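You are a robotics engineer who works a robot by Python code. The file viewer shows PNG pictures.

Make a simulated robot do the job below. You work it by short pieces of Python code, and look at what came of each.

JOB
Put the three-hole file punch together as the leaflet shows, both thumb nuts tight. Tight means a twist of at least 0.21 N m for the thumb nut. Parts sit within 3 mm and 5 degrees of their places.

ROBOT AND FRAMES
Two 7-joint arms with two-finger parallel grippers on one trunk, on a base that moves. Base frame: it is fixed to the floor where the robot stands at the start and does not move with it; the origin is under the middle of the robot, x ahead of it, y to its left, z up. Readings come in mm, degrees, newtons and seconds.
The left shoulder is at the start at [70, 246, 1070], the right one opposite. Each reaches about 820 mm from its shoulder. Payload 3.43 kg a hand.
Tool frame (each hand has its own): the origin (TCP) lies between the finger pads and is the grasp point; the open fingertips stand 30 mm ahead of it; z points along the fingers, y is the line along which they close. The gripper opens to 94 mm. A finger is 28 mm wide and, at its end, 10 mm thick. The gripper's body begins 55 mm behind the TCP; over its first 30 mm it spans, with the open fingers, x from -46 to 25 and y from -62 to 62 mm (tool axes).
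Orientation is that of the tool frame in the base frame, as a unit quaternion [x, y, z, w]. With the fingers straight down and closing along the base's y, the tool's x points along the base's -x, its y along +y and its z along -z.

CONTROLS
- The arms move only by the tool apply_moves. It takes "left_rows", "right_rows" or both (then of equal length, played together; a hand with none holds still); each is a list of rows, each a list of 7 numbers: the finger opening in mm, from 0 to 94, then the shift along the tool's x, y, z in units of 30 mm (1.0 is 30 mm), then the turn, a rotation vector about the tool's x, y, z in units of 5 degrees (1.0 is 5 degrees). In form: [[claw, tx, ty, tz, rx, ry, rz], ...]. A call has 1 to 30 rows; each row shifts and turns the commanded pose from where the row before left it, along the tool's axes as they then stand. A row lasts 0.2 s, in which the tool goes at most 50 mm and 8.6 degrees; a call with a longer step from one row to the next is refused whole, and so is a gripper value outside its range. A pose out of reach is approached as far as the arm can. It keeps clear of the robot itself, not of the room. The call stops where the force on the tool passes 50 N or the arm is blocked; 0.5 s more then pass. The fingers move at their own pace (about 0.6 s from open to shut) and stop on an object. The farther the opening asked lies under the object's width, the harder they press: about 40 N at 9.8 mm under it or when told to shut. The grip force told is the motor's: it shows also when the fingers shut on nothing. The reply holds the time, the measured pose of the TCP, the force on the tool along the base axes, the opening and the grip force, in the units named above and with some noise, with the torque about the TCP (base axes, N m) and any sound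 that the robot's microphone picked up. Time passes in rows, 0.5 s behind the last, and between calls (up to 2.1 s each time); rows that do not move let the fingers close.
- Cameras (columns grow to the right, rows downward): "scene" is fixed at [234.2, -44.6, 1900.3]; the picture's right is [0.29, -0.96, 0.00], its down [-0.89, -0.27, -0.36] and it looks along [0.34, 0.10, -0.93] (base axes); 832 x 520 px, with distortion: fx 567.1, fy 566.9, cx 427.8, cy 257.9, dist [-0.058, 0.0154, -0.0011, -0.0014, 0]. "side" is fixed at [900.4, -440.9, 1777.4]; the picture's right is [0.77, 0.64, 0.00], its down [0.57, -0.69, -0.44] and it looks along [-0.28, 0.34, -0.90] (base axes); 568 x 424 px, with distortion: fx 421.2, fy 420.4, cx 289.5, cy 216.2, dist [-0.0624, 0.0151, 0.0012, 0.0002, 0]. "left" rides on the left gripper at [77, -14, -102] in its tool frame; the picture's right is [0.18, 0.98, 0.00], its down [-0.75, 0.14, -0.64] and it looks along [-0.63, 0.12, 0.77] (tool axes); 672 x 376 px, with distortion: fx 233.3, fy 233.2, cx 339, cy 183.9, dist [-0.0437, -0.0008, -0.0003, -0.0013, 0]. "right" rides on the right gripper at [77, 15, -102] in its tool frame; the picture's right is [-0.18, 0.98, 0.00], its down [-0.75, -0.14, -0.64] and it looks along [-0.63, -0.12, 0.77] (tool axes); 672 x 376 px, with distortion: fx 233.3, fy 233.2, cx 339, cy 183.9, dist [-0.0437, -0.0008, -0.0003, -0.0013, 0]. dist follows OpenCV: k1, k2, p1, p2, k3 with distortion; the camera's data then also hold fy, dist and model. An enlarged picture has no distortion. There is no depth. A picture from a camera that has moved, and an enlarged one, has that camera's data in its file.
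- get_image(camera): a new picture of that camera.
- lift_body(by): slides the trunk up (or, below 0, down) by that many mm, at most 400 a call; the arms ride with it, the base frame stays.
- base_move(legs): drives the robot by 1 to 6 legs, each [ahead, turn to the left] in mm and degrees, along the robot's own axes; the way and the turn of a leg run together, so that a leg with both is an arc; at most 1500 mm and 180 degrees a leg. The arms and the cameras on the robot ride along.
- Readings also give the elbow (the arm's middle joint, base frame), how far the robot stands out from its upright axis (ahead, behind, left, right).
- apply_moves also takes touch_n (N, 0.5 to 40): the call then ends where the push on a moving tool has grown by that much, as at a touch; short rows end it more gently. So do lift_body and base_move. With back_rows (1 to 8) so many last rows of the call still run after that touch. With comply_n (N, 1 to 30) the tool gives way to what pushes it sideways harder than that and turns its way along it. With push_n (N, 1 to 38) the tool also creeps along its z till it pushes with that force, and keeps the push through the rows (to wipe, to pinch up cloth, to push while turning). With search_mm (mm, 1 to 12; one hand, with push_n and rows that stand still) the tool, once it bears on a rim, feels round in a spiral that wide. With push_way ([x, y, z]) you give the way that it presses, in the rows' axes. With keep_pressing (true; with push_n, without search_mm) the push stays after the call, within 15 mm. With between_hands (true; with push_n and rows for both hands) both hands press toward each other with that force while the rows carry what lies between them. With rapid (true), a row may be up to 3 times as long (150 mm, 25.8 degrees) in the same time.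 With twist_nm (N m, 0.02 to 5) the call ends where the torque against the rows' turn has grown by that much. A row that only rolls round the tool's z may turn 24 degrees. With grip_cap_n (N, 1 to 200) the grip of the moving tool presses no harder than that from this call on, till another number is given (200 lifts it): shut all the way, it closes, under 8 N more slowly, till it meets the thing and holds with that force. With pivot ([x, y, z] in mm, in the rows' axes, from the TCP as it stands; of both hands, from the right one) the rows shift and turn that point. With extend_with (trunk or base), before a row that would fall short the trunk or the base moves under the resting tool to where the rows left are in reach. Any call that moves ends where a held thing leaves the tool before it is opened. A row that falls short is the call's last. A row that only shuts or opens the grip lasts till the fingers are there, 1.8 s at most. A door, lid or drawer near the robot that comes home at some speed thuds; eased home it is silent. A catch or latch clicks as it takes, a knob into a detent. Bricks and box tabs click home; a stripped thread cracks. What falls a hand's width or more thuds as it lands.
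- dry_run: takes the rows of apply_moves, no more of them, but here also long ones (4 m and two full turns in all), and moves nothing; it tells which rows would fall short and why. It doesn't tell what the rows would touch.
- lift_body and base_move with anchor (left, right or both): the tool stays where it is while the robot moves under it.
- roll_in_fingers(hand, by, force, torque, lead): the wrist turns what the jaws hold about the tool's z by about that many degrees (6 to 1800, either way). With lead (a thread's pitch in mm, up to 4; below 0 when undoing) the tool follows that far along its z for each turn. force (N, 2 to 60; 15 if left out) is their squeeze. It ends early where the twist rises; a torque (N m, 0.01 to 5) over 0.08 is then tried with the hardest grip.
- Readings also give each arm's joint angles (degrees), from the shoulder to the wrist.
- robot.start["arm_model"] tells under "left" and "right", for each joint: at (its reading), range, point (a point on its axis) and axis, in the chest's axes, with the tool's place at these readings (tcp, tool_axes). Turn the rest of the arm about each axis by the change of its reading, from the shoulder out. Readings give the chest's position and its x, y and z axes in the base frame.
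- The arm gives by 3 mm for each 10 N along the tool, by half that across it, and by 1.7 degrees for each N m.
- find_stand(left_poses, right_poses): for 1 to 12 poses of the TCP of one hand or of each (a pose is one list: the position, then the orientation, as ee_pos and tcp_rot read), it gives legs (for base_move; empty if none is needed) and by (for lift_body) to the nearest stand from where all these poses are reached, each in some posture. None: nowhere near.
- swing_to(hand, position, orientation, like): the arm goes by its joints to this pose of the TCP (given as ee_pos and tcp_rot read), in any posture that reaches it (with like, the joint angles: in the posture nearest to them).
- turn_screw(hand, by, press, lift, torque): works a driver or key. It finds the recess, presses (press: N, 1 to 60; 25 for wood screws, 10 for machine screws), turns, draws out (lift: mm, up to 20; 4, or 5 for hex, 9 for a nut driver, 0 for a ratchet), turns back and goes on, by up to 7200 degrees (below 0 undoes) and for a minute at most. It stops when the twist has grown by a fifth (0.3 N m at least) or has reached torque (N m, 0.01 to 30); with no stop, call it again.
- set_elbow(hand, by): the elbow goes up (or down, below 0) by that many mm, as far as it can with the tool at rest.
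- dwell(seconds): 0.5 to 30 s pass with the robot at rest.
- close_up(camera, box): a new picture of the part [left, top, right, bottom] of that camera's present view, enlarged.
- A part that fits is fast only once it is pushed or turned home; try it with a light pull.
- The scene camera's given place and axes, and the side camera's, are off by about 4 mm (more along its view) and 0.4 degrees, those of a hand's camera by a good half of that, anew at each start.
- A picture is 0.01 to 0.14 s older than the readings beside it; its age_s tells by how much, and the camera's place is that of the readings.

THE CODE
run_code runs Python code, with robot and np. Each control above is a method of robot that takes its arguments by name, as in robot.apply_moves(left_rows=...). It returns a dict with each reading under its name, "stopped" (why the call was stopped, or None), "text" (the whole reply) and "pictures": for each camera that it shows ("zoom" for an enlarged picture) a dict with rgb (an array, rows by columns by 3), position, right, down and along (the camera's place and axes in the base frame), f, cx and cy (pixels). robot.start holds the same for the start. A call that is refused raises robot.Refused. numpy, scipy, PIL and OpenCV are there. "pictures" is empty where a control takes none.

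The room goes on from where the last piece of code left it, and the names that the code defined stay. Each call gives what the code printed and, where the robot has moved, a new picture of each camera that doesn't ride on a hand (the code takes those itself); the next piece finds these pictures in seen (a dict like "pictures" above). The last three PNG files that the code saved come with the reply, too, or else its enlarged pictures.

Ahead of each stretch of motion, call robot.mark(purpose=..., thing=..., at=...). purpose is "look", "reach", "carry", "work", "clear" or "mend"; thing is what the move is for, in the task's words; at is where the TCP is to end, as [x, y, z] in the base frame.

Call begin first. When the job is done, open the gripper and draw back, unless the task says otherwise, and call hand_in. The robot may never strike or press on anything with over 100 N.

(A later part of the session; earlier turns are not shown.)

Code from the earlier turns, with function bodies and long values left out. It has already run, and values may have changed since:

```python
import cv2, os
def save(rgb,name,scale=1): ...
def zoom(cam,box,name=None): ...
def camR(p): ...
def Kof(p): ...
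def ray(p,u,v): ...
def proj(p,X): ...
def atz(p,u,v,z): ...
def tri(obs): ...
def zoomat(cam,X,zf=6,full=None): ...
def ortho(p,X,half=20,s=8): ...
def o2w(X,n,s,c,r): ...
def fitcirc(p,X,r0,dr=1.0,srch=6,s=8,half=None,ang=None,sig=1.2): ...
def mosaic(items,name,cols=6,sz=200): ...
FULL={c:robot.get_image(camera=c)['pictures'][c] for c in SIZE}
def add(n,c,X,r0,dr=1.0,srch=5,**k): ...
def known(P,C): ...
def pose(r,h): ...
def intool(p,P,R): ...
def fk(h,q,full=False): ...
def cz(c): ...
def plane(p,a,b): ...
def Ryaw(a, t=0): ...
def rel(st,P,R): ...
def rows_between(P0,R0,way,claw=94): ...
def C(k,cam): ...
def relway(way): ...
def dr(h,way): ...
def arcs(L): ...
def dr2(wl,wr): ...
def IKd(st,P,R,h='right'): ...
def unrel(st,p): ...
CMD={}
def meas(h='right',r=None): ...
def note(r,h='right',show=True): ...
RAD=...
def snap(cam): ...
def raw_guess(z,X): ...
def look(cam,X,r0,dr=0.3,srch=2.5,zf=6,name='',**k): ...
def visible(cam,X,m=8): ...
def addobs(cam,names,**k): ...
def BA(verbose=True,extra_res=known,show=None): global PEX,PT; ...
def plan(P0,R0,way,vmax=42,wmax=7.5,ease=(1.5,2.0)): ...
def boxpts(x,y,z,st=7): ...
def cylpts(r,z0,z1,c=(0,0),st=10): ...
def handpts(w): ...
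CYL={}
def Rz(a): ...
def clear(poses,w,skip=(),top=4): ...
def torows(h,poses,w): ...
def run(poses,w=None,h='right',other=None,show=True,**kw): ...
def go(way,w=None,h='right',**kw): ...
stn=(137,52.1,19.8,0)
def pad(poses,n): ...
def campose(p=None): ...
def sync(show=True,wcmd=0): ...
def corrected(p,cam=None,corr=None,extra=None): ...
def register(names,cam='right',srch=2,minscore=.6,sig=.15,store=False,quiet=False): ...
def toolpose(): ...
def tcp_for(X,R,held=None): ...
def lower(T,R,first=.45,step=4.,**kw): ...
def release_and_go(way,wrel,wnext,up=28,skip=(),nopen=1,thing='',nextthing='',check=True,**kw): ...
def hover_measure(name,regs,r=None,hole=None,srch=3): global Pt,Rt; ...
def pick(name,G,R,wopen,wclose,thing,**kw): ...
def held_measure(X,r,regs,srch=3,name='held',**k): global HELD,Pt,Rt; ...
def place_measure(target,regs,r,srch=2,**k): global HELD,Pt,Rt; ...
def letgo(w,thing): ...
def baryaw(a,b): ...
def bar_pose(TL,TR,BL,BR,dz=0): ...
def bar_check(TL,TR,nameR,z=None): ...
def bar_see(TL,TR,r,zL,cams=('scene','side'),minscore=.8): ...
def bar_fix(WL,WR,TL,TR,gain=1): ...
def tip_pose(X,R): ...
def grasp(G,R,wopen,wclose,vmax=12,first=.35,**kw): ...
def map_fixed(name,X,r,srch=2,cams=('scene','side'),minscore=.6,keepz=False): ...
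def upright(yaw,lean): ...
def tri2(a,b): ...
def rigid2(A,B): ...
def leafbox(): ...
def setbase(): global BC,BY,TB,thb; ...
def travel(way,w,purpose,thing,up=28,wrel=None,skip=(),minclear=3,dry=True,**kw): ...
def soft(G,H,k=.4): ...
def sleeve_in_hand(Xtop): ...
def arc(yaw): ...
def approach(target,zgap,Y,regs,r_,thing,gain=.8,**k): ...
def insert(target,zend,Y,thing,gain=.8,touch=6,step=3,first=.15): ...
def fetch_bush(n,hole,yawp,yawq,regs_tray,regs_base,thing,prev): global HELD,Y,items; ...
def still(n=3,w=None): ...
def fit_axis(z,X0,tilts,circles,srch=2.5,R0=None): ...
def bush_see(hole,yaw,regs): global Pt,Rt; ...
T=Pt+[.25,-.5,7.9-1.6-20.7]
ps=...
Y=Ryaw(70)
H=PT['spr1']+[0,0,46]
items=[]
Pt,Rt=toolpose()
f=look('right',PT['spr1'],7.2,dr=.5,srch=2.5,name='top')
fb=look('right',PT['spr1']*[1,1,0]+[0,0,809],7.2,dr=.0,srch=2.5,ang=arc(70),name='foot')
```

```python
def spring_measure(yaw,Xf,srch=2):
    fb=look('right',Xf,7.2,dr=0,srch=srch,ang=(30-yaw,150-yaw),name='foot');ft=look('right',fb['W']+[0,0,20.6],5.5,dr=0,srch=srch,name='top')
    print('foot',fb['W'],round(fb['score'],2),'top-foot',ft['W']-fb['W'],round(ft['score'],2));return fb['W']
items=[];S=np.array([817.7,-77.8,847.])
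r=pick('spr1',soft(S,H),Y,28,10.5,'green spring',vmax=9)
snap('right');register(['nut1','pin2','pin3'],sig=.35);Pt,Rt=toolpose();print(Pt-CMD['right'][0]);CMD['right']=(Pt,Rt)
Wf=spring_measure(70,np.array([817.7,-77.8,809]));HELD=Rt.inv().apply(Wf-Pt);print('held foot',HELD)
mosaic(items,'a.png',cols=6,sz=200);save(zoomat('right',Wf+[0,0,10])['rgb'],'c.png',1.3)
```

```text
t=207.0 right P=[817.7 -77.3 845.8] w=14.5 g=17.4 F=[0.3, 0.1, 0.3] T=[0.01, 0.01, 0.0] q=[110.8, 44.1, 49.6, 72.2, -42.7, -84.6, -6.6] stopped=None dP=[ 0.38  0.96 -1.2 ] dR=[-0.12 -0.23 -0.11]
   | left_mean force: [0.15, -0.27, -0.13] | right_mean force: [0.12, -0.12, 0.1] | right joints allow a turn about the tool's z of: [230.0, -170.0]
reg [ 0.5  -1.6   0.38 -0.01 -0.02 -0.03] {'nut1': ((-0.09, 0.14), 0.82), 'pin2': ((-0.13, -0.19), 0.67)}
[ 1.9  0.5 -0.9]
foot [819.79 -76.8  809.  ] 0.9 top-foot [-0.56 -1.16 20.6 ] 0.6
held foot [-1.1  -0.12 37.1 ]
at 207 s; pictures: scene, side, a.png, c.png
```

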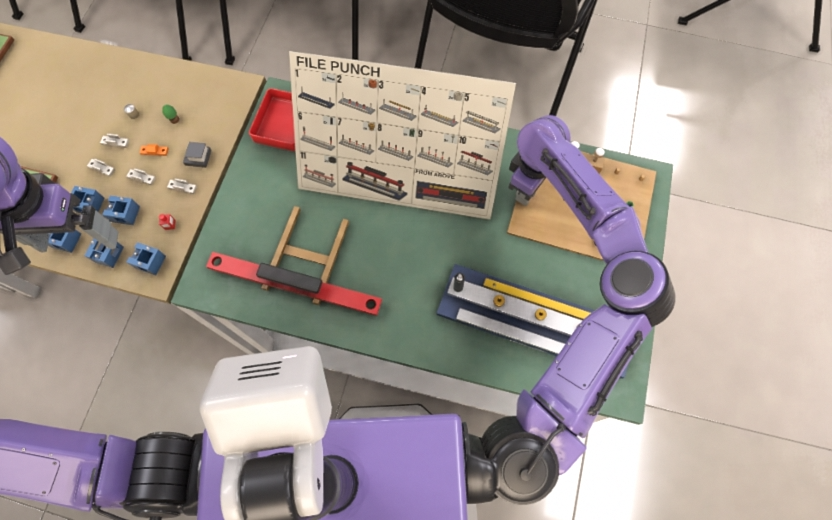

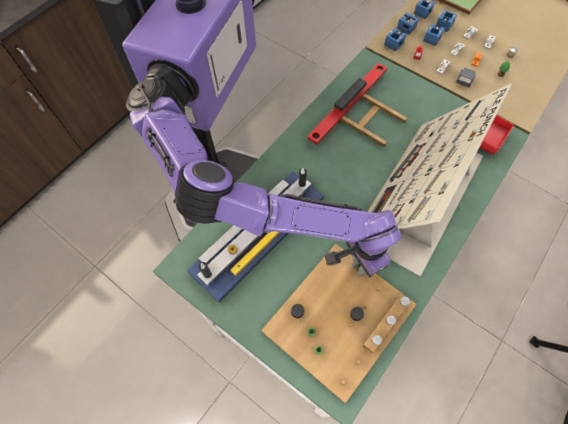

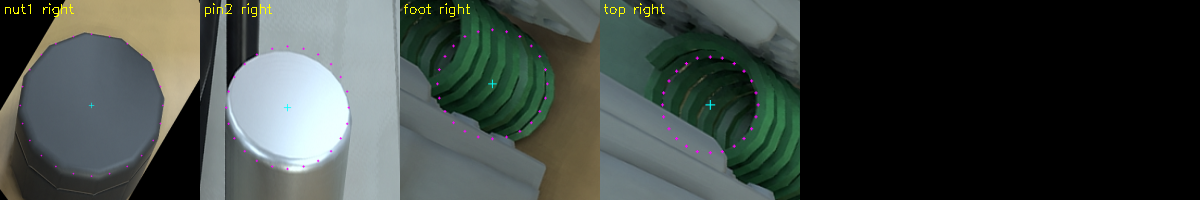

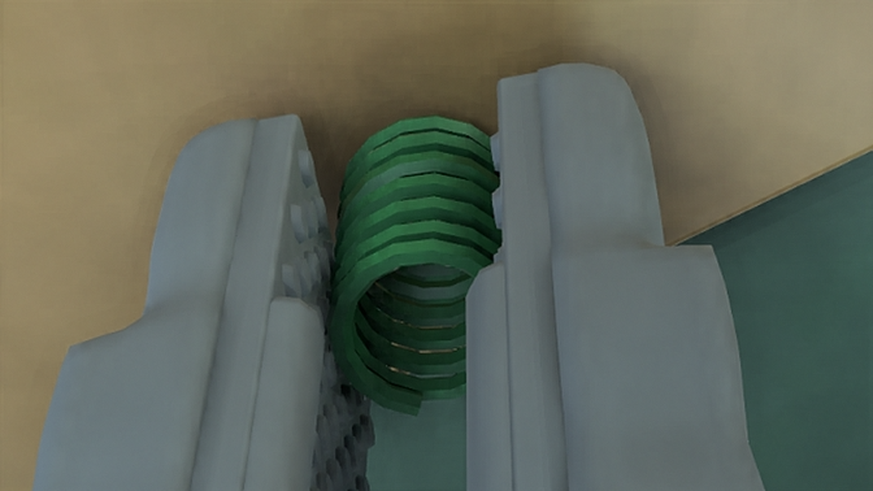

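```python
HELD=Rt.inv().apply(np.array([819.3,-77.95,808.4])-Pt);print(HELD)
del CYL['spr1']
def spring_over(b,yaw,regs):
    global Pt,Rt
    snap('right');register(regs+[(b,(20-yaw,160-yaw))] if False else regs,srch=2.5);Pt,Rt=toolpose();print('tool-cmd',Pt-CMD['right'][0]);CMD['right']=(Pt,Rt)
    X=Pt+Rt.apply(HELD);ft=look('right',X+[0,0,21.2],5.5,dr=0,srch=1.5,name='top');print('foot-bush',X-PT[b]-[0,0,1],'top fit',(ft['W']-X)[:2],round(ft['score'],2));return X-PT[b]-[0,0,1]
Y=Ryaw(25);Hh=tcp_for(PT['buL']+[0,0,1+6],Y)
travel([(np.array([Hh[0]+65,Hh[1]-8,935]),Ryaw(32),45),(Hh+[0,0,24],Y,14),(Hh+[0,0,12],Y,4),(Hh,Y)],10.5,'carry','green spring',up=45,ease=(1.5,4))
items=[];off=spring_over('buL',25,['buM','buR','postL','ypR'])
mosaic(items,'a.png',cols=6,sz=200);save(zoomat('right',PT['buL']+[0,0,12],zf=5)['rgb'],'c.png',1.3)
```

```text
[ 0.15 -0.05 37.7 ]
11 rows [('leaflet', 13.4, 0), ('buL', 13.7, 10), ('board', 22.4, 0), ('plate', 22.7, 10)]
t=209.7 right P=[568.6 -81.  899.4] w=14.5 g=17.6 F=[-1.0, -0.4, -0.9] T=[0.0, -0.01, 0.0] q=[152.7, 71.9, 28.7, 135.7, -50.2, -94.3, 76.3] stopped=None dP=[-1.46 -0.48  0.4 ] dR=[ 0.    0.   -0.18]
   | right joints allow a turn about the tool's z of: [120.0, -250.0]
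  weak postL 0.24
reg [ 1.18 -0.77 -0.73 -0.02 -0.02  0.01] {'buM': ((-0.1, -0.05), 1.19), 'buR': ((0.33, 0.04), 1.5), 'ypR': ((-0.16, 0.01), 1.09)}
tool-cmd [-1.75 -0.36  1.48]
foot-bush [-1.74 -0.39  7.48] top fit [0.12 0.09] 0.57
at 210 s; pictures: scene, side, a.png, c.png
```

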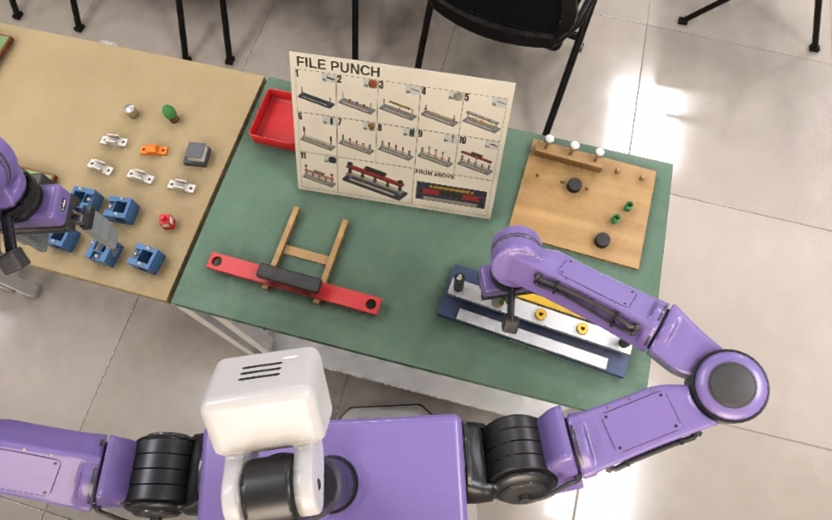

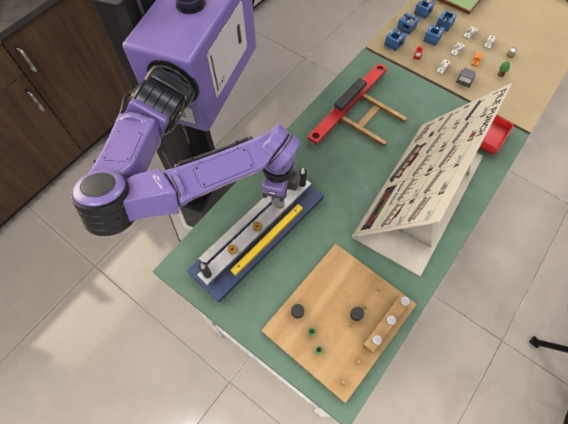

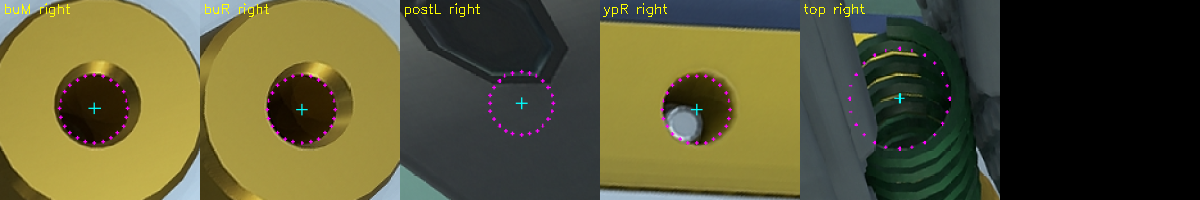

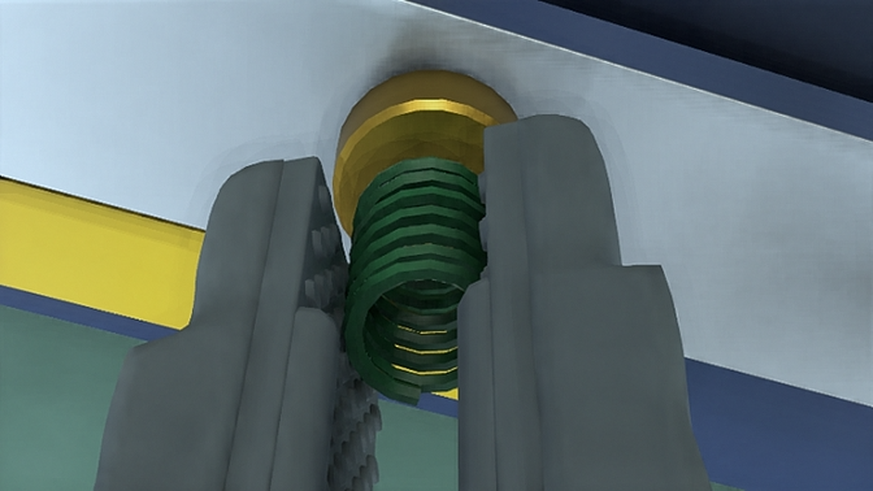

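```python
def spring_set(b,off,gain,thing):
    T=CMD['right'][0]-gain*off*[1,1,0]+[0,0,-off[2]-.8]
    robot.mark(purpose='carry',thing=thing,at=list(map(float,T)));return lower(T,Y,first=.4,step=1.8,touch_n=2)
r=spring_set('buL',off,.45,'green spring')
items=[];off=spring_over('buL',25,['buM','buR','ypR'])
save(zoomat('right',PT['buL']+[0,0,10],zf=5)['rgb'],'c.png',1.3)
```

```text
t=211.6 right P=[569.5 -80.7 892.3] w=14.5 g=17.7 F=[-0.9, -0.3, 0.0] T=[0.04, -0.04, 0.0] q=[151.6, 71.7, 28.4, 135.5, -51.8, -93.0, 75.8] stopped=stopped in row 6 (right hand): the force on the tool changed by as much as was asked; the commanded pose now lies on the row's line, as far along as the tool got dP=[ 0.41 -0.    0.1 ] dR=[-0.11 -0.02 -0.04]
   | right joints allow a turn about the tool's z of: [200.0, -250.0] | stopped in row 6 (right hand): the force on the tool changed by as much as was asked; the commanded pose now lies on the row's line, as far along as the tool got
reg [ 0.52  0.03  0.24 -0.03 -0.03 -0.01] {'buM': ((0.01, -0.0), 1.26), 'buR': ((0.14, -0.03), 1.56), 'ypR': ((-0.17, 0.05), 1.16)}
tool-cmd [ 0.41 -0.65  0.06]
foot-bush [-0.11 -0.94 -0.63] top fit [0.12 0.12] 0.56
at 212 s; pictures: scene, side, c.png
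```

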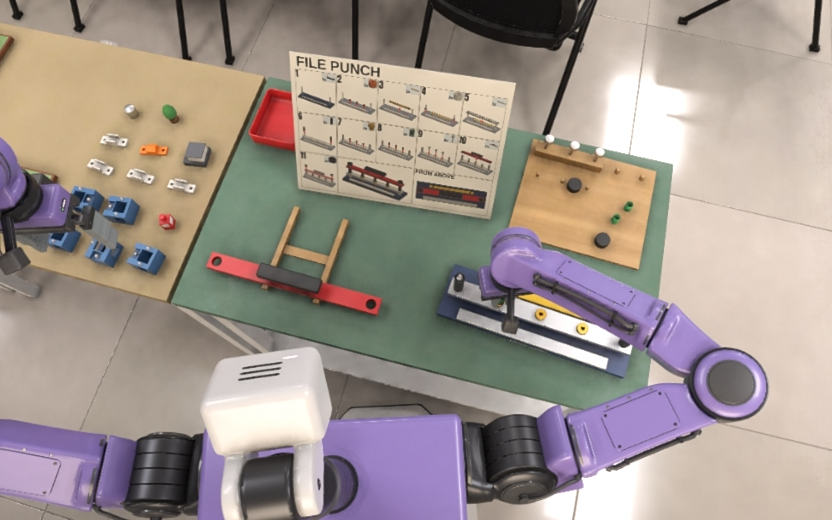

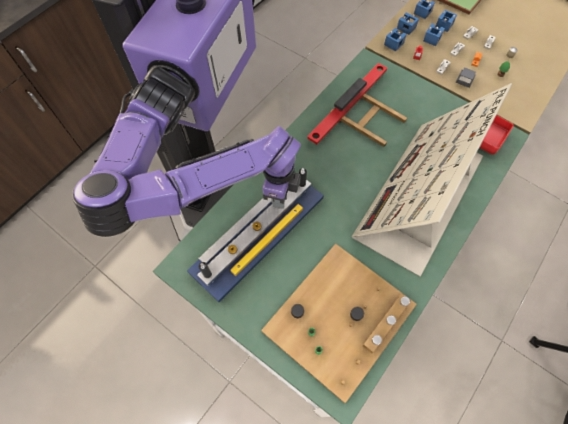

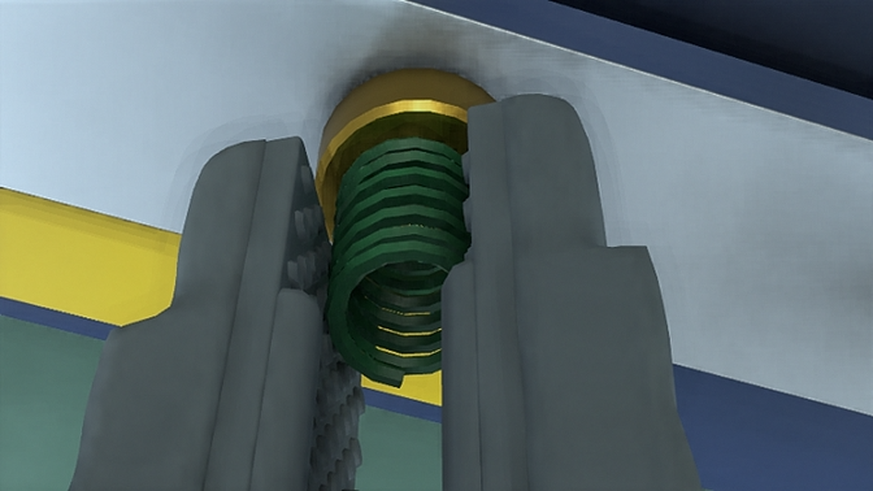

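```python
def spring_check(b,yaw):
    snap('right');register([x for x in('buL','buM','buR','ypR','ypL') if x not in PLACED],quiet=True)
    ft=look('right',PT[b]+[0,0,22],5.5,dr=0,srch=2.5,name='top');print('spring top - bush',(ft['W']-PT[b])[:2],round(ft['score'],2));return ft
PLACED=['buL'];letgo(30,'green spring');items=[];ft=spring_check('buL',25);assert ft['score']>.5 and np.linalg.norm((ft['W']-PT['buL'])[:2])<2
save(zoomat('right',PT['buL']+[0,0,10],zf=5)['rgb'],'c.png',1.3)
CYL['sgL']=(PT['buL']+[0,0,23],7.5)
Y=Ryaw(-15);H=PT['spr2']+[0,0,46]
travel([(np.array([640,-118,945]),Ryaw(14),45),(H+[-22,14,30],Y,20),(H+[0,0,10],Y,5),(H,Y)],28,'reach','second green spring',up=44,wrel=30,ease=(1.5,3))
snap('right');register(['nut1','nut2','pin3'],sig=.35);Pt,Rt=toolpose();print(Pt-CMD['right'][0]);CMD['right']=(Pt,Rt)
f=look('right',PT['spr2']*[1,1,0]+[0,0,829.6],5.5,dr=0,srch=2.5,name='top');print(f['W']-PT['spr2'],f['score'])
mosaic(items,'a.png',cols=6,sz=200);save(FULL['right']['rgb'],'b.png',1.6)
```

```text
t=211.9 right P=[569.6 -80.7 892.1] w=29.4 g=0.1 F=[0.7, -1.0, 0.3] T=[-0.01, 0.02, -0.01] q=[151.6, 71.7, 28.4, 135.5, -51.8, -93.0, 75.8] stopped=None dP=[-0.31  0.65 -0.26] dR=[0.04 0.03 0.01]
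   | left_mean force: [-0.49, -0.35, -0.11] | right_mean force: [0.14, -0.02, 0.15] | right joints allow a turn about the tool's z of: [200.0, -250.0]
spring top - bush [-0.19 -0.62] 0.8
12 rows [('sgL', 6.8, 0), ('spr2', 17.3, 11), ('buL', 20.1, 0), ('spr3', 26.2, 11), ('plate', 28.8, 0), ('nut2', 36.8, 11)]
t=214.8 right P=[ 823.3 -269.2  875.6] w=28.8 g=0.0 F=[1.3, -0.4, 0.4] T=[0.01, 0.0, 0.02] q=[123.6, 60.8, 36.7, 68.0, -39.6, -90.1, 57.8] stopped=None dP=[-1.05  2.73  0.84] dR=[-0.11  0.01  0.3 ]
   | right joints allow a turn about the tool's z of: [160.0, -240.0]
  weak pin3 0.19
reg [ 0.15  0.17 -0.65 -0.    0.01 -0.01] {'nut1': ((-0.21, -0.04), 0.73), 'nut2': ((0.29, -0.04), 0.82)}
[-0.47  1.25  0.48]
[-0.34 -0.06  0.84] 0.6902212335148974
at 215 s; pictures: scene, side, c.png, a.png, b.png
```

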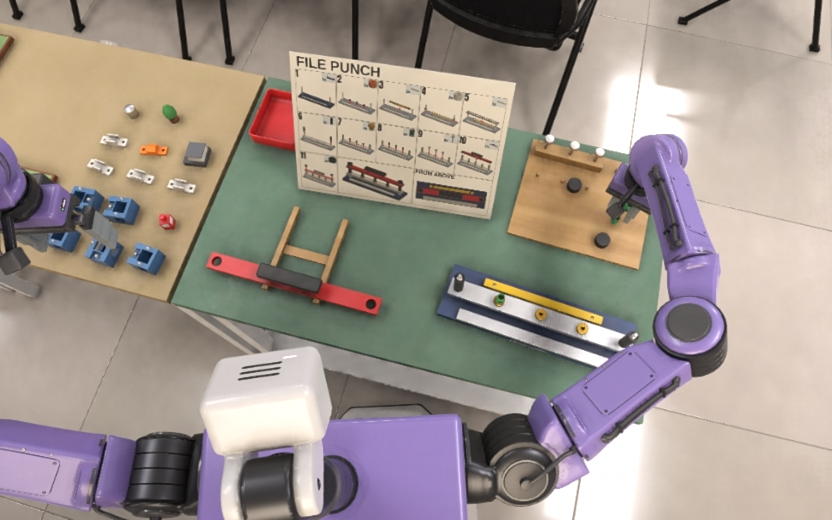

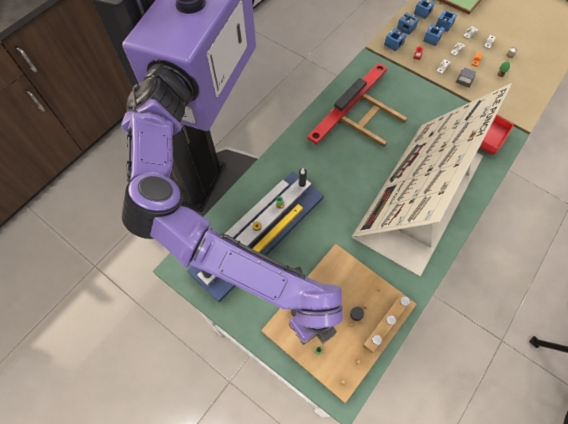

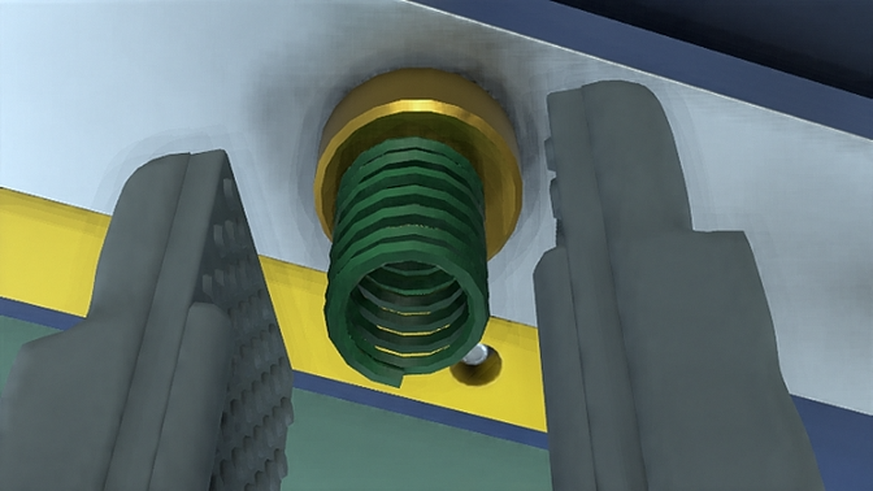

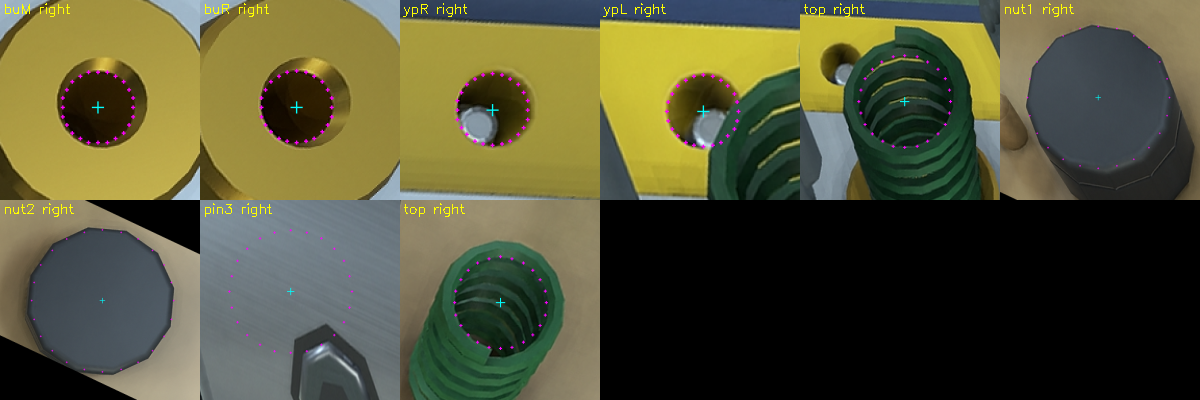

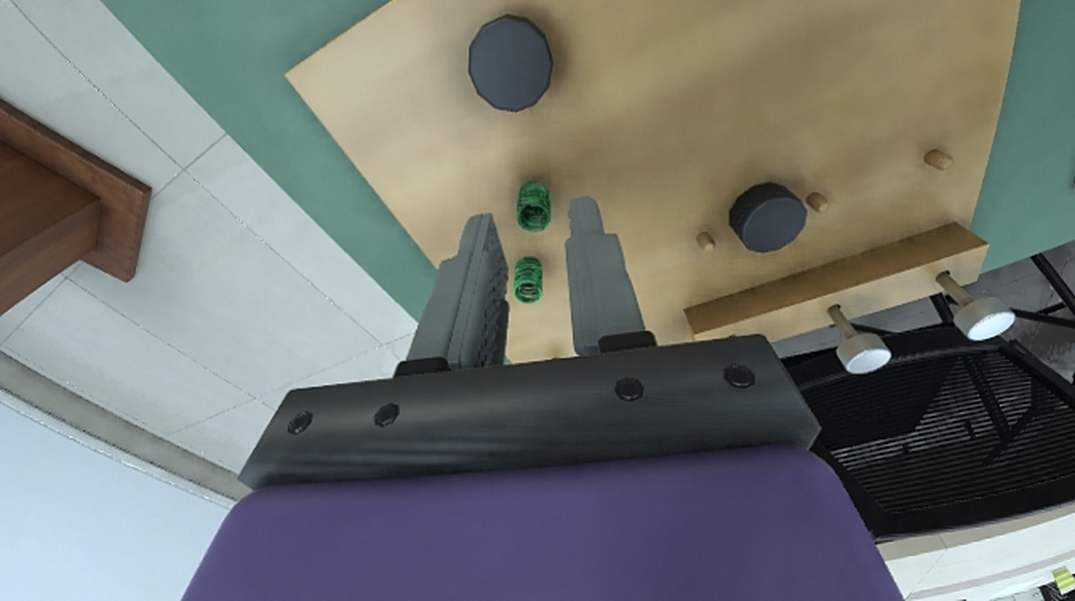

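```python
def spring_pick_carry(n,Wtop,b,yawq,regs_tray,regs_base,thing):
    global Y,HELD,Pt,Rt
    r=pick(n,soft(Wtop*[1,1,0]+[0,0,847.3],H),Y,28,10.5,thing,vmax=9)
    snap('right');register(regs_tray,sig=.35);Pt,Rt=toolpose();CMD['right']=(Pt,Rt)
    X=Pt+Rt.apply([Rt.inv().apply(Wtop-Pt)[0],0,Pt[2]-829.6]);ft=look('right',X,5.5,dr=0,srch=1.2,name='top');print('top fit',(ft['W']-X)[:2],round(ft['score'],2))
    HELD=Rt.inv().apply((ft['W']+X)/2*[1,1,0]+[0,0,808.4]-Pt);print('held foot',HELD)
    assert 13<r['right_width']<16 and np.abs(HELD[:2]).max()<2.5
    del CYL[n]
    Y=Ryaw(yawq);Hh=tcp_for(PT[b]+[0,0,1+6],Y)
    travel([(np.array([Hh[0]+65,Hh[1]+(Pt[1]-Hh[1])*.25,938]),Y,45),(Hh+[0,0,24],Y,14),(Hh+[0,0,12],Y,4),(Hh,Y)],10.5,'carry',thing,up=48,ease=(1.5,4))
    return spring_over(b,yawq,regs_base)
items=[];off=spring_pick_carry('spr2',f['W'],'buM',0,['nut1','nut2'],['buR','postL','postR','ypR','ypL'],'second green spring')
mosaic(items,'a.png',cols=6,sz=200);save(zoomat('right',PT['buM']+[0,0,12],zf=5)['rgb'],'c.png',1.3)
```

```text
t=216.8 right P=[ 823.5 -269.8  846.9] w=15.1 g=18.3 F=[-0.1, -0.3, -0.4] T=[0.0, 0.02, -0.01] q=[120.3, 60.3, 36.1, 67.6, -40.5, -85.3, 56.1] stopped=None dP=[-0.32  1.69 -0.4 ] dR=[-0.1   0.13 -0.29]
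   | left_mean force: [0.25, 0.08, -0.21] | right_mean force: [-0.08, -0.09, -0.08] | right joints allow a turn about the tool's z of: [160.0, -230.0]
reg [ 0.47 -0.5  -0.21 -0.01 -0.01 -0.02] {'nut1': ((-0.16, 0.07), 0.74), 'nut2': ((0.1, 0.01), 0.76)}
top fit [-1.52  0.95] 0.58
held foot [ 0.78  0.23 38.56]
11 rows [('buM', 14.5, 10), ('spr3', 20.9, 0), ('plate', 23.6, 10), ('board', 23.9, 0)]
t=219.5 right P=[ 563.8 -164.5  899.4] w=15.1 g=18.0 F=[-0.6, -0.2, -0.4] T=[0.0, 0.03, 0.05] q=[146.9, 105.0, 40.8, 138.2, -45.8, -130.8, 106.0] stopped=None dP=[-3.16 -0.8  -0.46] dR=[-0.11  0.11  0.11]
   | right joints allow a turn about the tool's z of: [70.0, -300.0]
reg [ 0.81  0.48  0.35  0.04 -0.02 -0.06] {'buR': ((0.15, 0.01), 1.38), 'postR': ((0.0, 0.03), 0.79), 'ypR': ((-0.15, -0.12), 1.16), 'ypL': ((0.02, 0.11), 0.62)}
tool-cmd [-1.78 -1.97  1.2 ]
foot-bush [-1.88 -2.    7.21] top fit [-1.16  0.  ] 0.65
at 219 s; pictures: scene, side, a.png, c.png
```

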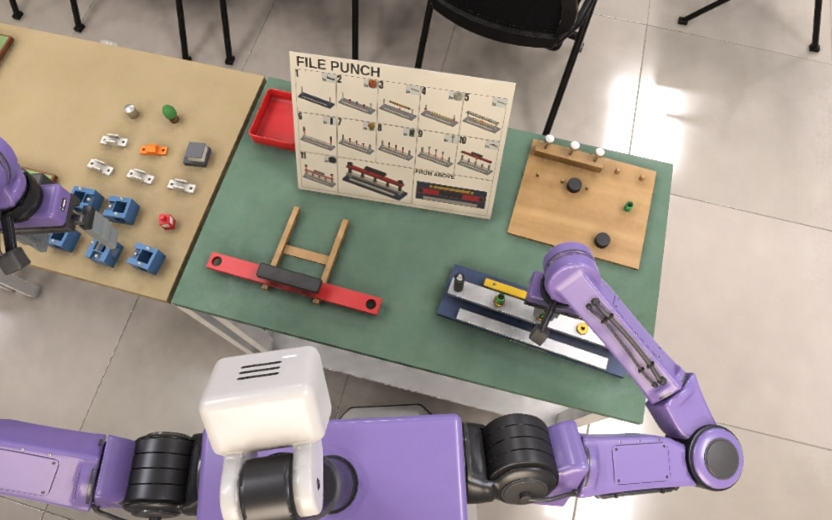

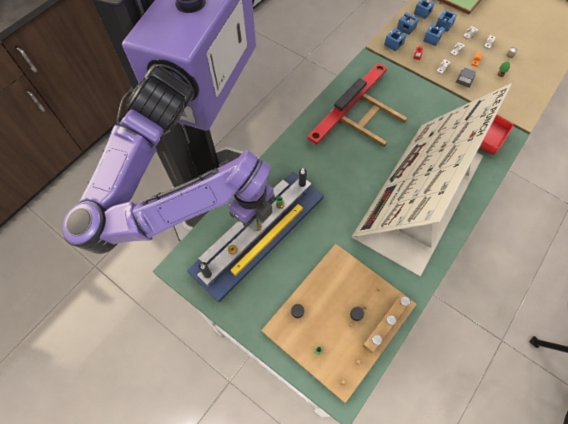

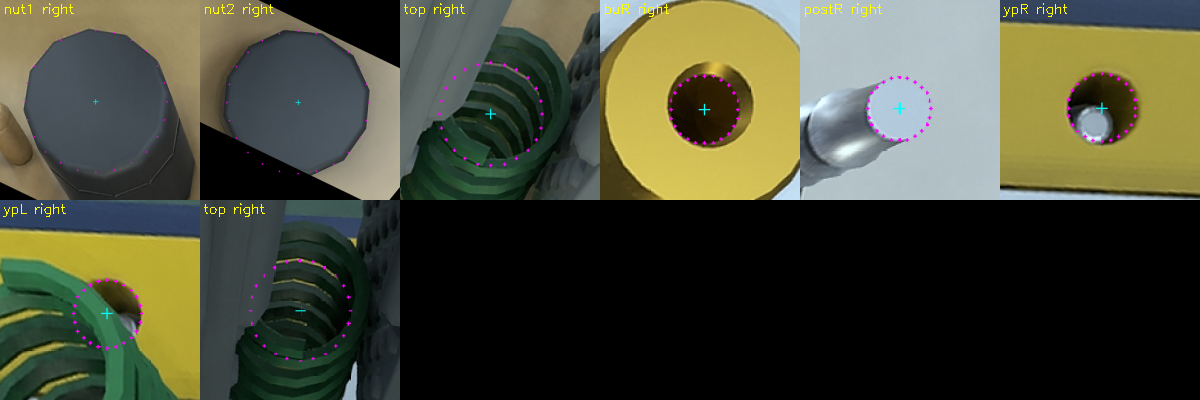

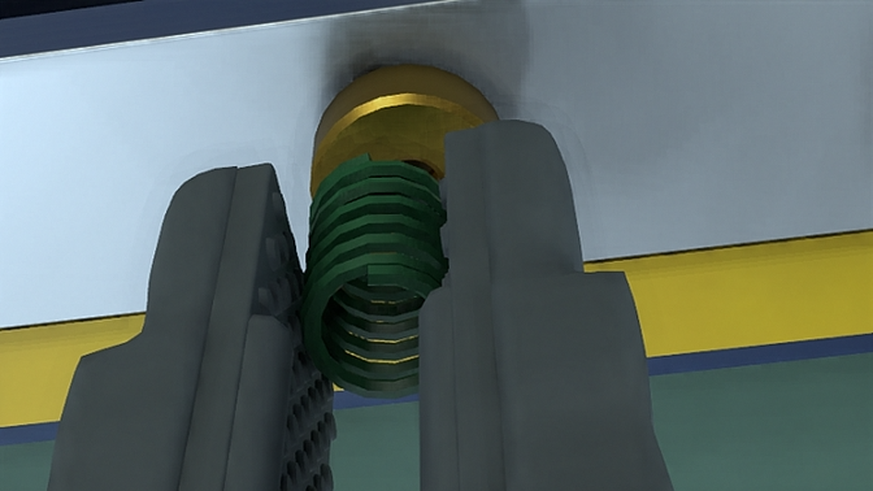

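```python
import inspect
p=snap('right');save(FULL['right']['rgb'],'r.png',2)
z=zoomat('right',PT['buM']+[0,0,12],zf=5,full=corrected(FULL['right'],'right'));save(z['rgb'],'z.png',1.5)
```

```text
at 219 s; pictures: r.png, z.png
```

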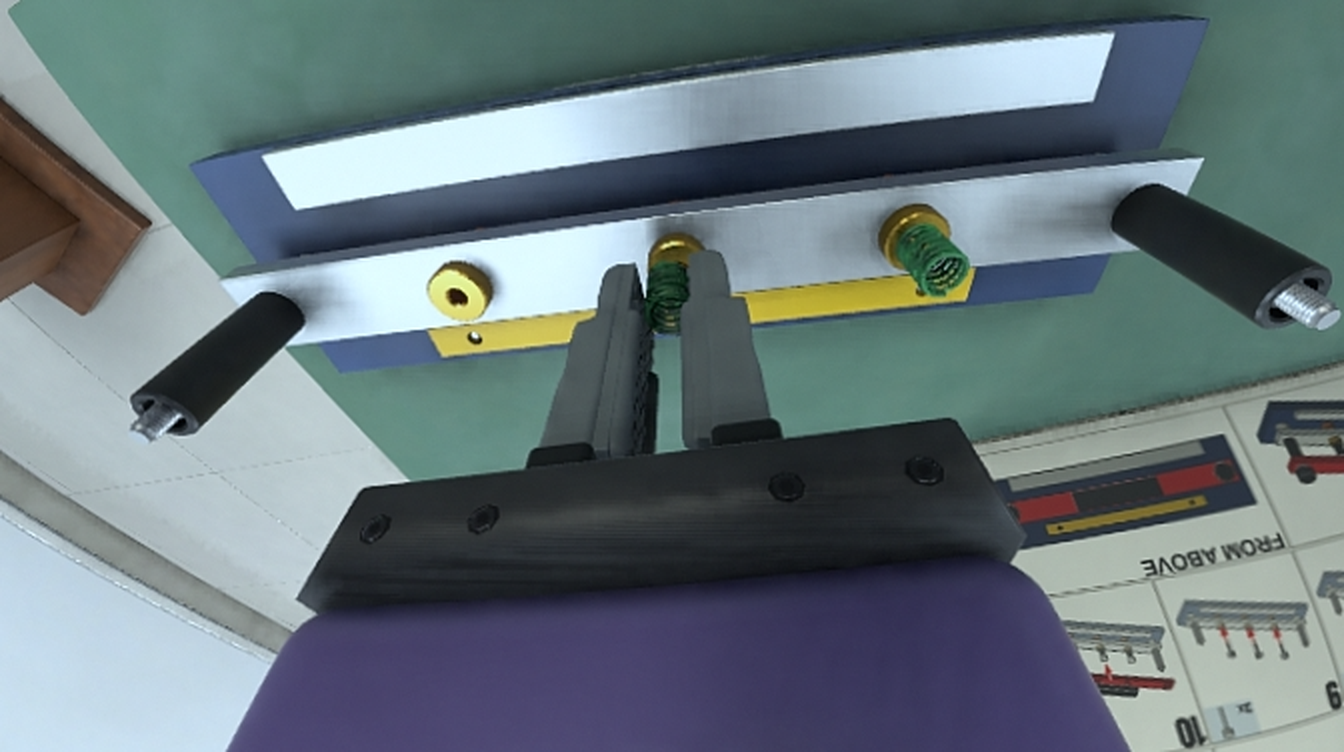

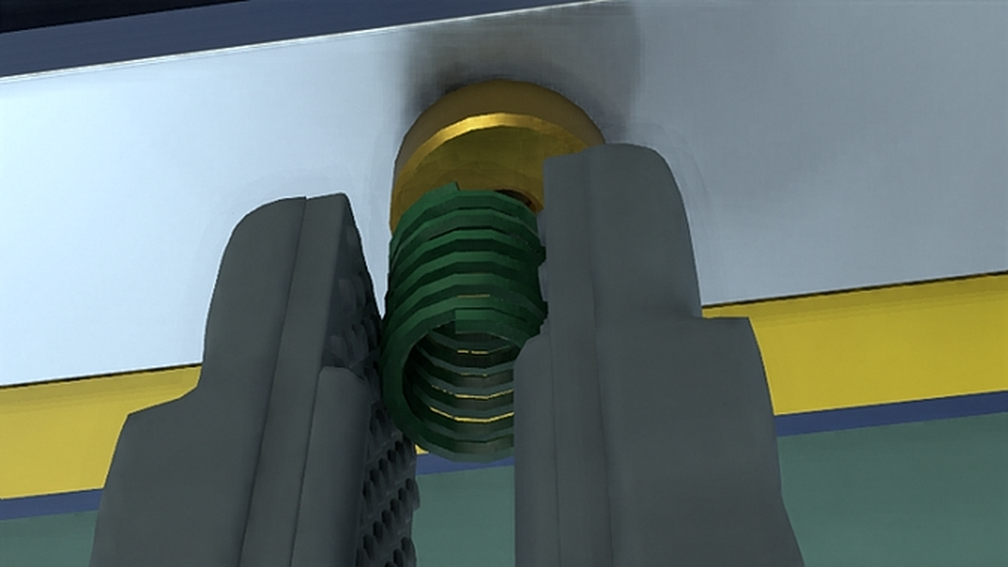

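```python
register([x for x in('buL','buR','ypR','ypL','postL','postR') if x not in PLACED]);Pt,Rt=toolpose();print(Pt,CMD['right'][0])
z=zoomat('right',PT['buM']+[0,0,14],zf=8,full=corrected(FULL['right'],'right'));zc=corrected(z)
def overlay(z,circs,name,sc=2):
    zc=corrected(z);im=cv2.resize(np.asarray(z['rgb']).astype(np.uint8),None,fx=sc,fy=sc,interpolation=cv2.INTER_CUBIC)
    im=np.clip((im/255.)**.7*255,0,255).astype(np.uint8)
    for C,r,ax,col in circs:
        ax=np.array(ax,float);ax/=np.linalg.norm(ax);u=np.cross(ax,[0,1,0]);u/=np.linalg.norm(u);v=np.cross(ax,u)
        t=np.linspace(0,2*np.pi,48,endpoint=False);X=np.array(C)+r*(np.cos(t)[:,None]*u+np.sin(t)[:,None]*v)
        for a,b in (proj(zc,X)+.5)*sc-.5: cv2.circle(im,(int(round(a)),int(round(b))),2,col,-1)
    save(im,name);return im
X0=Pt+Rt.apply([0,0,38.56])
overlay(z,[(X0,7.3,[0,0,1],(255,0,255)),(X0+[0,0,21.2],7.3,[0,0,1],(255,255,0)),(X0+[0,0,21.2],5.5,[0,0,1],(255,255,0)),(PT['buM'],11,[0,0,1],(0,255,255)),(PT['buM'],3.3,[0,0,1],(0,255,255))],'z.png')
print(X0-PT['buM'])
```

```text
reg [ 0.81  0.48  0.35  0.04 -0.02 -0.06] {'buR': ((0.15, 0.01), 1.35), 'ypR': ((-0.15, -0.12), 1.16), 'ypL': ((0.02, 0.11), 0.63), 'postR': ((0.0, 0.03), 0.8)}
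[ 565.18 -165.67  901.06] [ 565.18 -165.67  901.06]
[-1.1  -2.23  8.2 ]
at 219 s; pictures: z.png
```

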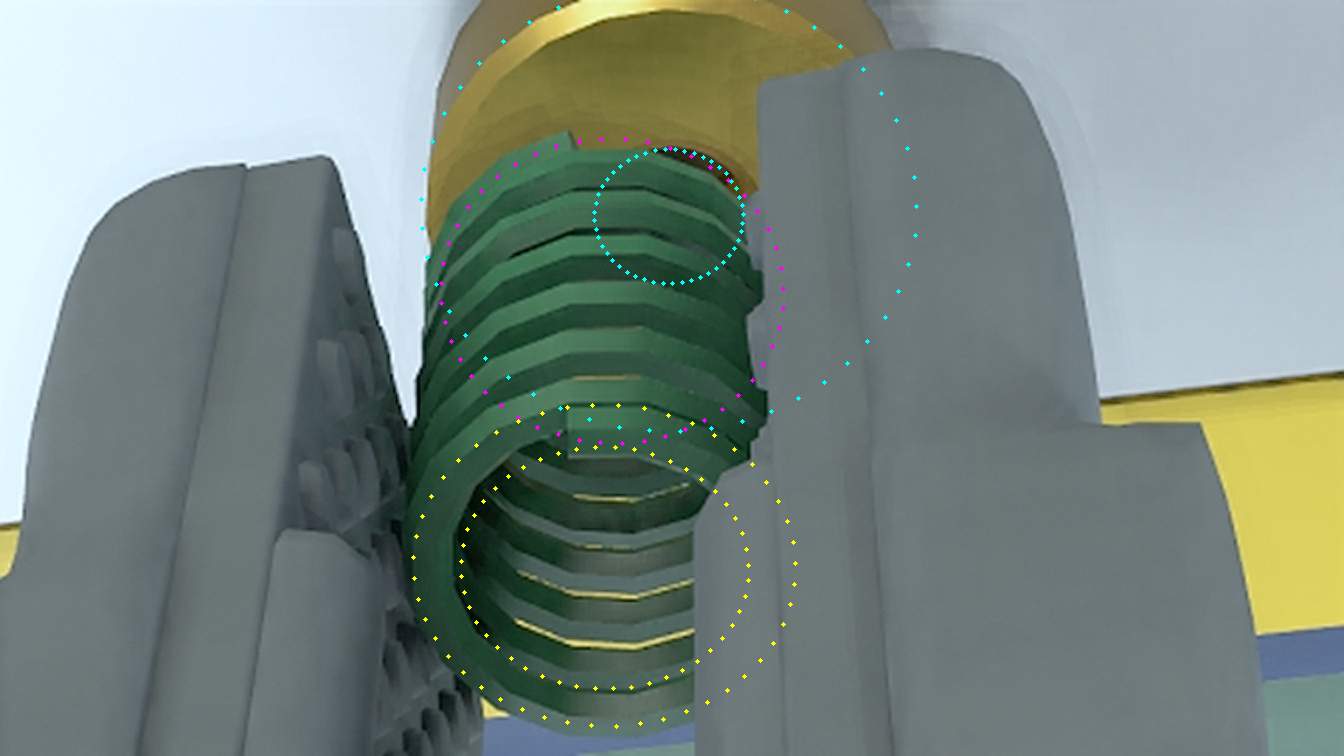

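```python
HELD=np.array([0,-.25,38.56]);off=Pt+Rt.apply(HELD)-PT['buM']-[0,0,1];print(off)
r=spring_set('buM',off,.7,'second green spring')
items=[];off=spring_over('buM',0,['buR','ypR','ypL','postL','postR'])
z=zoomat('right',PT['buM']+[0,0,10],zf=7,full=corrected(FULL['right'],'right'));X0=Pt+Rt.apply(HELD)
overlay(z,[(X0,7.5,[0,0,1],(255,0,255)),(X0+[0,0,21.2],7.5,[0,0,1],(255,255,0)),(PT['buM']+[0,0,1],7.5,[0,0,1],(0,255,255))],'z.png');
```

```text
[-1.1  -2.48  7.2 ]
t=221.4 right P=[ 567.4 -162.9  894. ] w=15.1 g=17.7 F=[0.4, -0.2, 0.5] T=[-0.01, -0.03, -0.02] q=[147.1, 104.6, 39.0, 137.9, -48.2, -128.7, 104.7] stopped=stopped in row 6 (right hand): the force on the tool changed by as much as was asked; the commanded pose now lies on the row's line, as far along as the tool got dP=[1.45 1.04 0.94] dR=[-0.11  0.11  0.11]
   | right joints allow a turn about the tool's z of: [70.0, -300.0] | stopped in row 6 (right hand): the force on the tool changed by as much as was asked; the commanded pose now lies on the row's line, as far along as the tool got
reg [-0.01  0.12  0.32  0.   -0.03 -0.03] {'buR': ((0.05, -0.05), 1.39), 'ypR': ((-0.03, 0.08), 1.17), 'ypL': ((0.01, 0.02), 0.65), 'postR': ((-0.02, -0.04), 0.77)}
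tool-cmd [-0.32 -0.65  0.08]
foot-bush [ 0.78 -0.37  0.22] top fit [-0.03 -0.09] 0.53
at 221 s; pictures: scene, side, z.png
```

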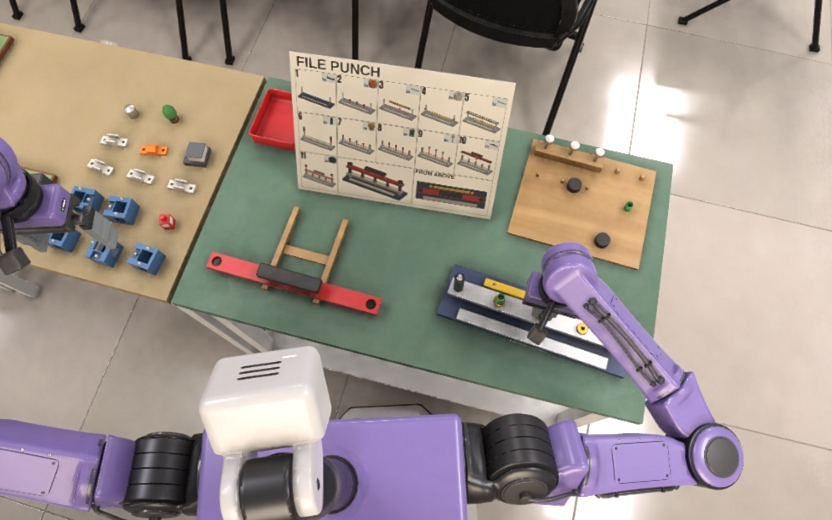

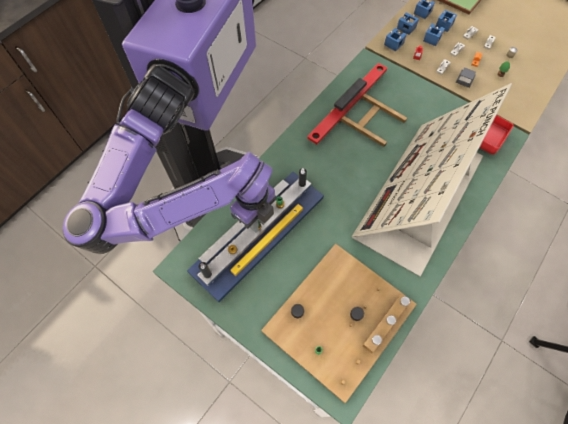

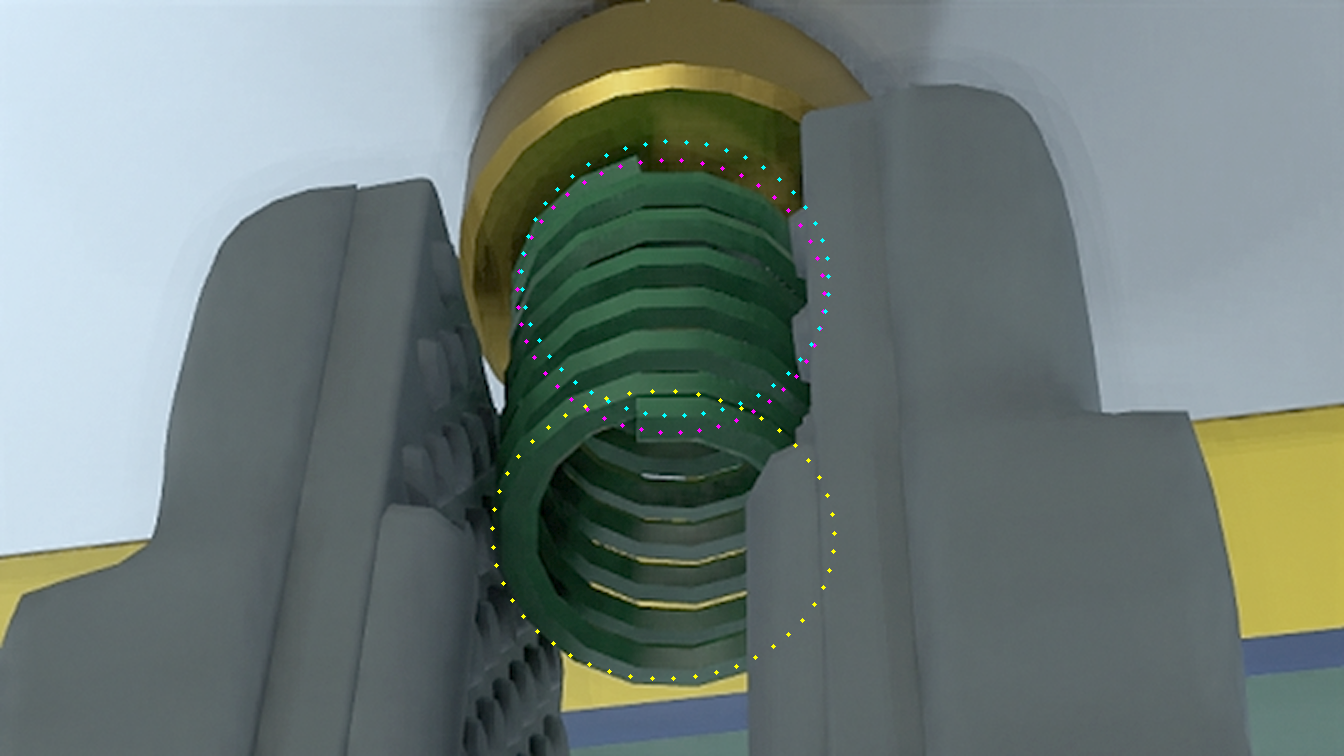

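```python
PLACED.append('buM');letgo(30,'second green spring');items=[];ft=spring_check('buM',0)
CYL['sgM']=(PT['buM']+[0,0,23],7.5)
Y=Ryaw(-15);H=PT['spr3']*[1,1,0]+[0,0,847.3+20]
P0=CMD['right'][0]
travel([(np.array([P0[0]+70,P0[1]-25,940]),Ryaw(-4),45),(H+[-8,3,32],Y,20),(H,Y)],28,'reach','third green spring',up=42,wrel=30,ease=(1.5,3))
snap('right');save(FULL['right']['rgb'],'r.png',2);mosaic(items,'m.png')
```

```text
t=222.1 right P=[ 567.5 -162.8  893.8] w=30.4 g=0.1 F=[0.2, 0.4, -1.4] T=[0.02, 0.03, 0.02] q=[147.1, 104.6, 39.0, 137.9, -48.2, -128.7, 104.7] stopped=None dP=[ 0.42  0.75 -0.28] dR=[-0.05 -0.07  0.02]
   | left_mean force: [-0.34, 0.17, 0.1] | right_mean force: [0.2, 0.2, 0.41] | right joints allow a turn about the tool's z of: [70.0, -300.0]
spring top - bush [-0.69  0.22] 0.8
12 rows [('sgM', 7.4, 0), ('spr3', 11.1, 11), ('buM', 22.0, 0), ('board', 30.3, 11), ('plate', 30.7, 0), ('table', 35.8, 11)]
t=224.9 right P=[ 863.1 -293.2  866.7] w=28.1 g=0.0 F=[0.7, 0.1, 0.6] T=[-0.03, 0.01, -0.03] q=[111.7, 53.6, 41.6, 49.0, -32.7, -91.2, 48.0] stopped=None dP=[ 1.26  0.14 -0.6 ] dR=[-0.03 -0.23  0.07]
   | right joints allow a turn about the tool's z of: [140.0, -230.0]
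at 225 s; pictures: scene, side, r.png, m.png
```

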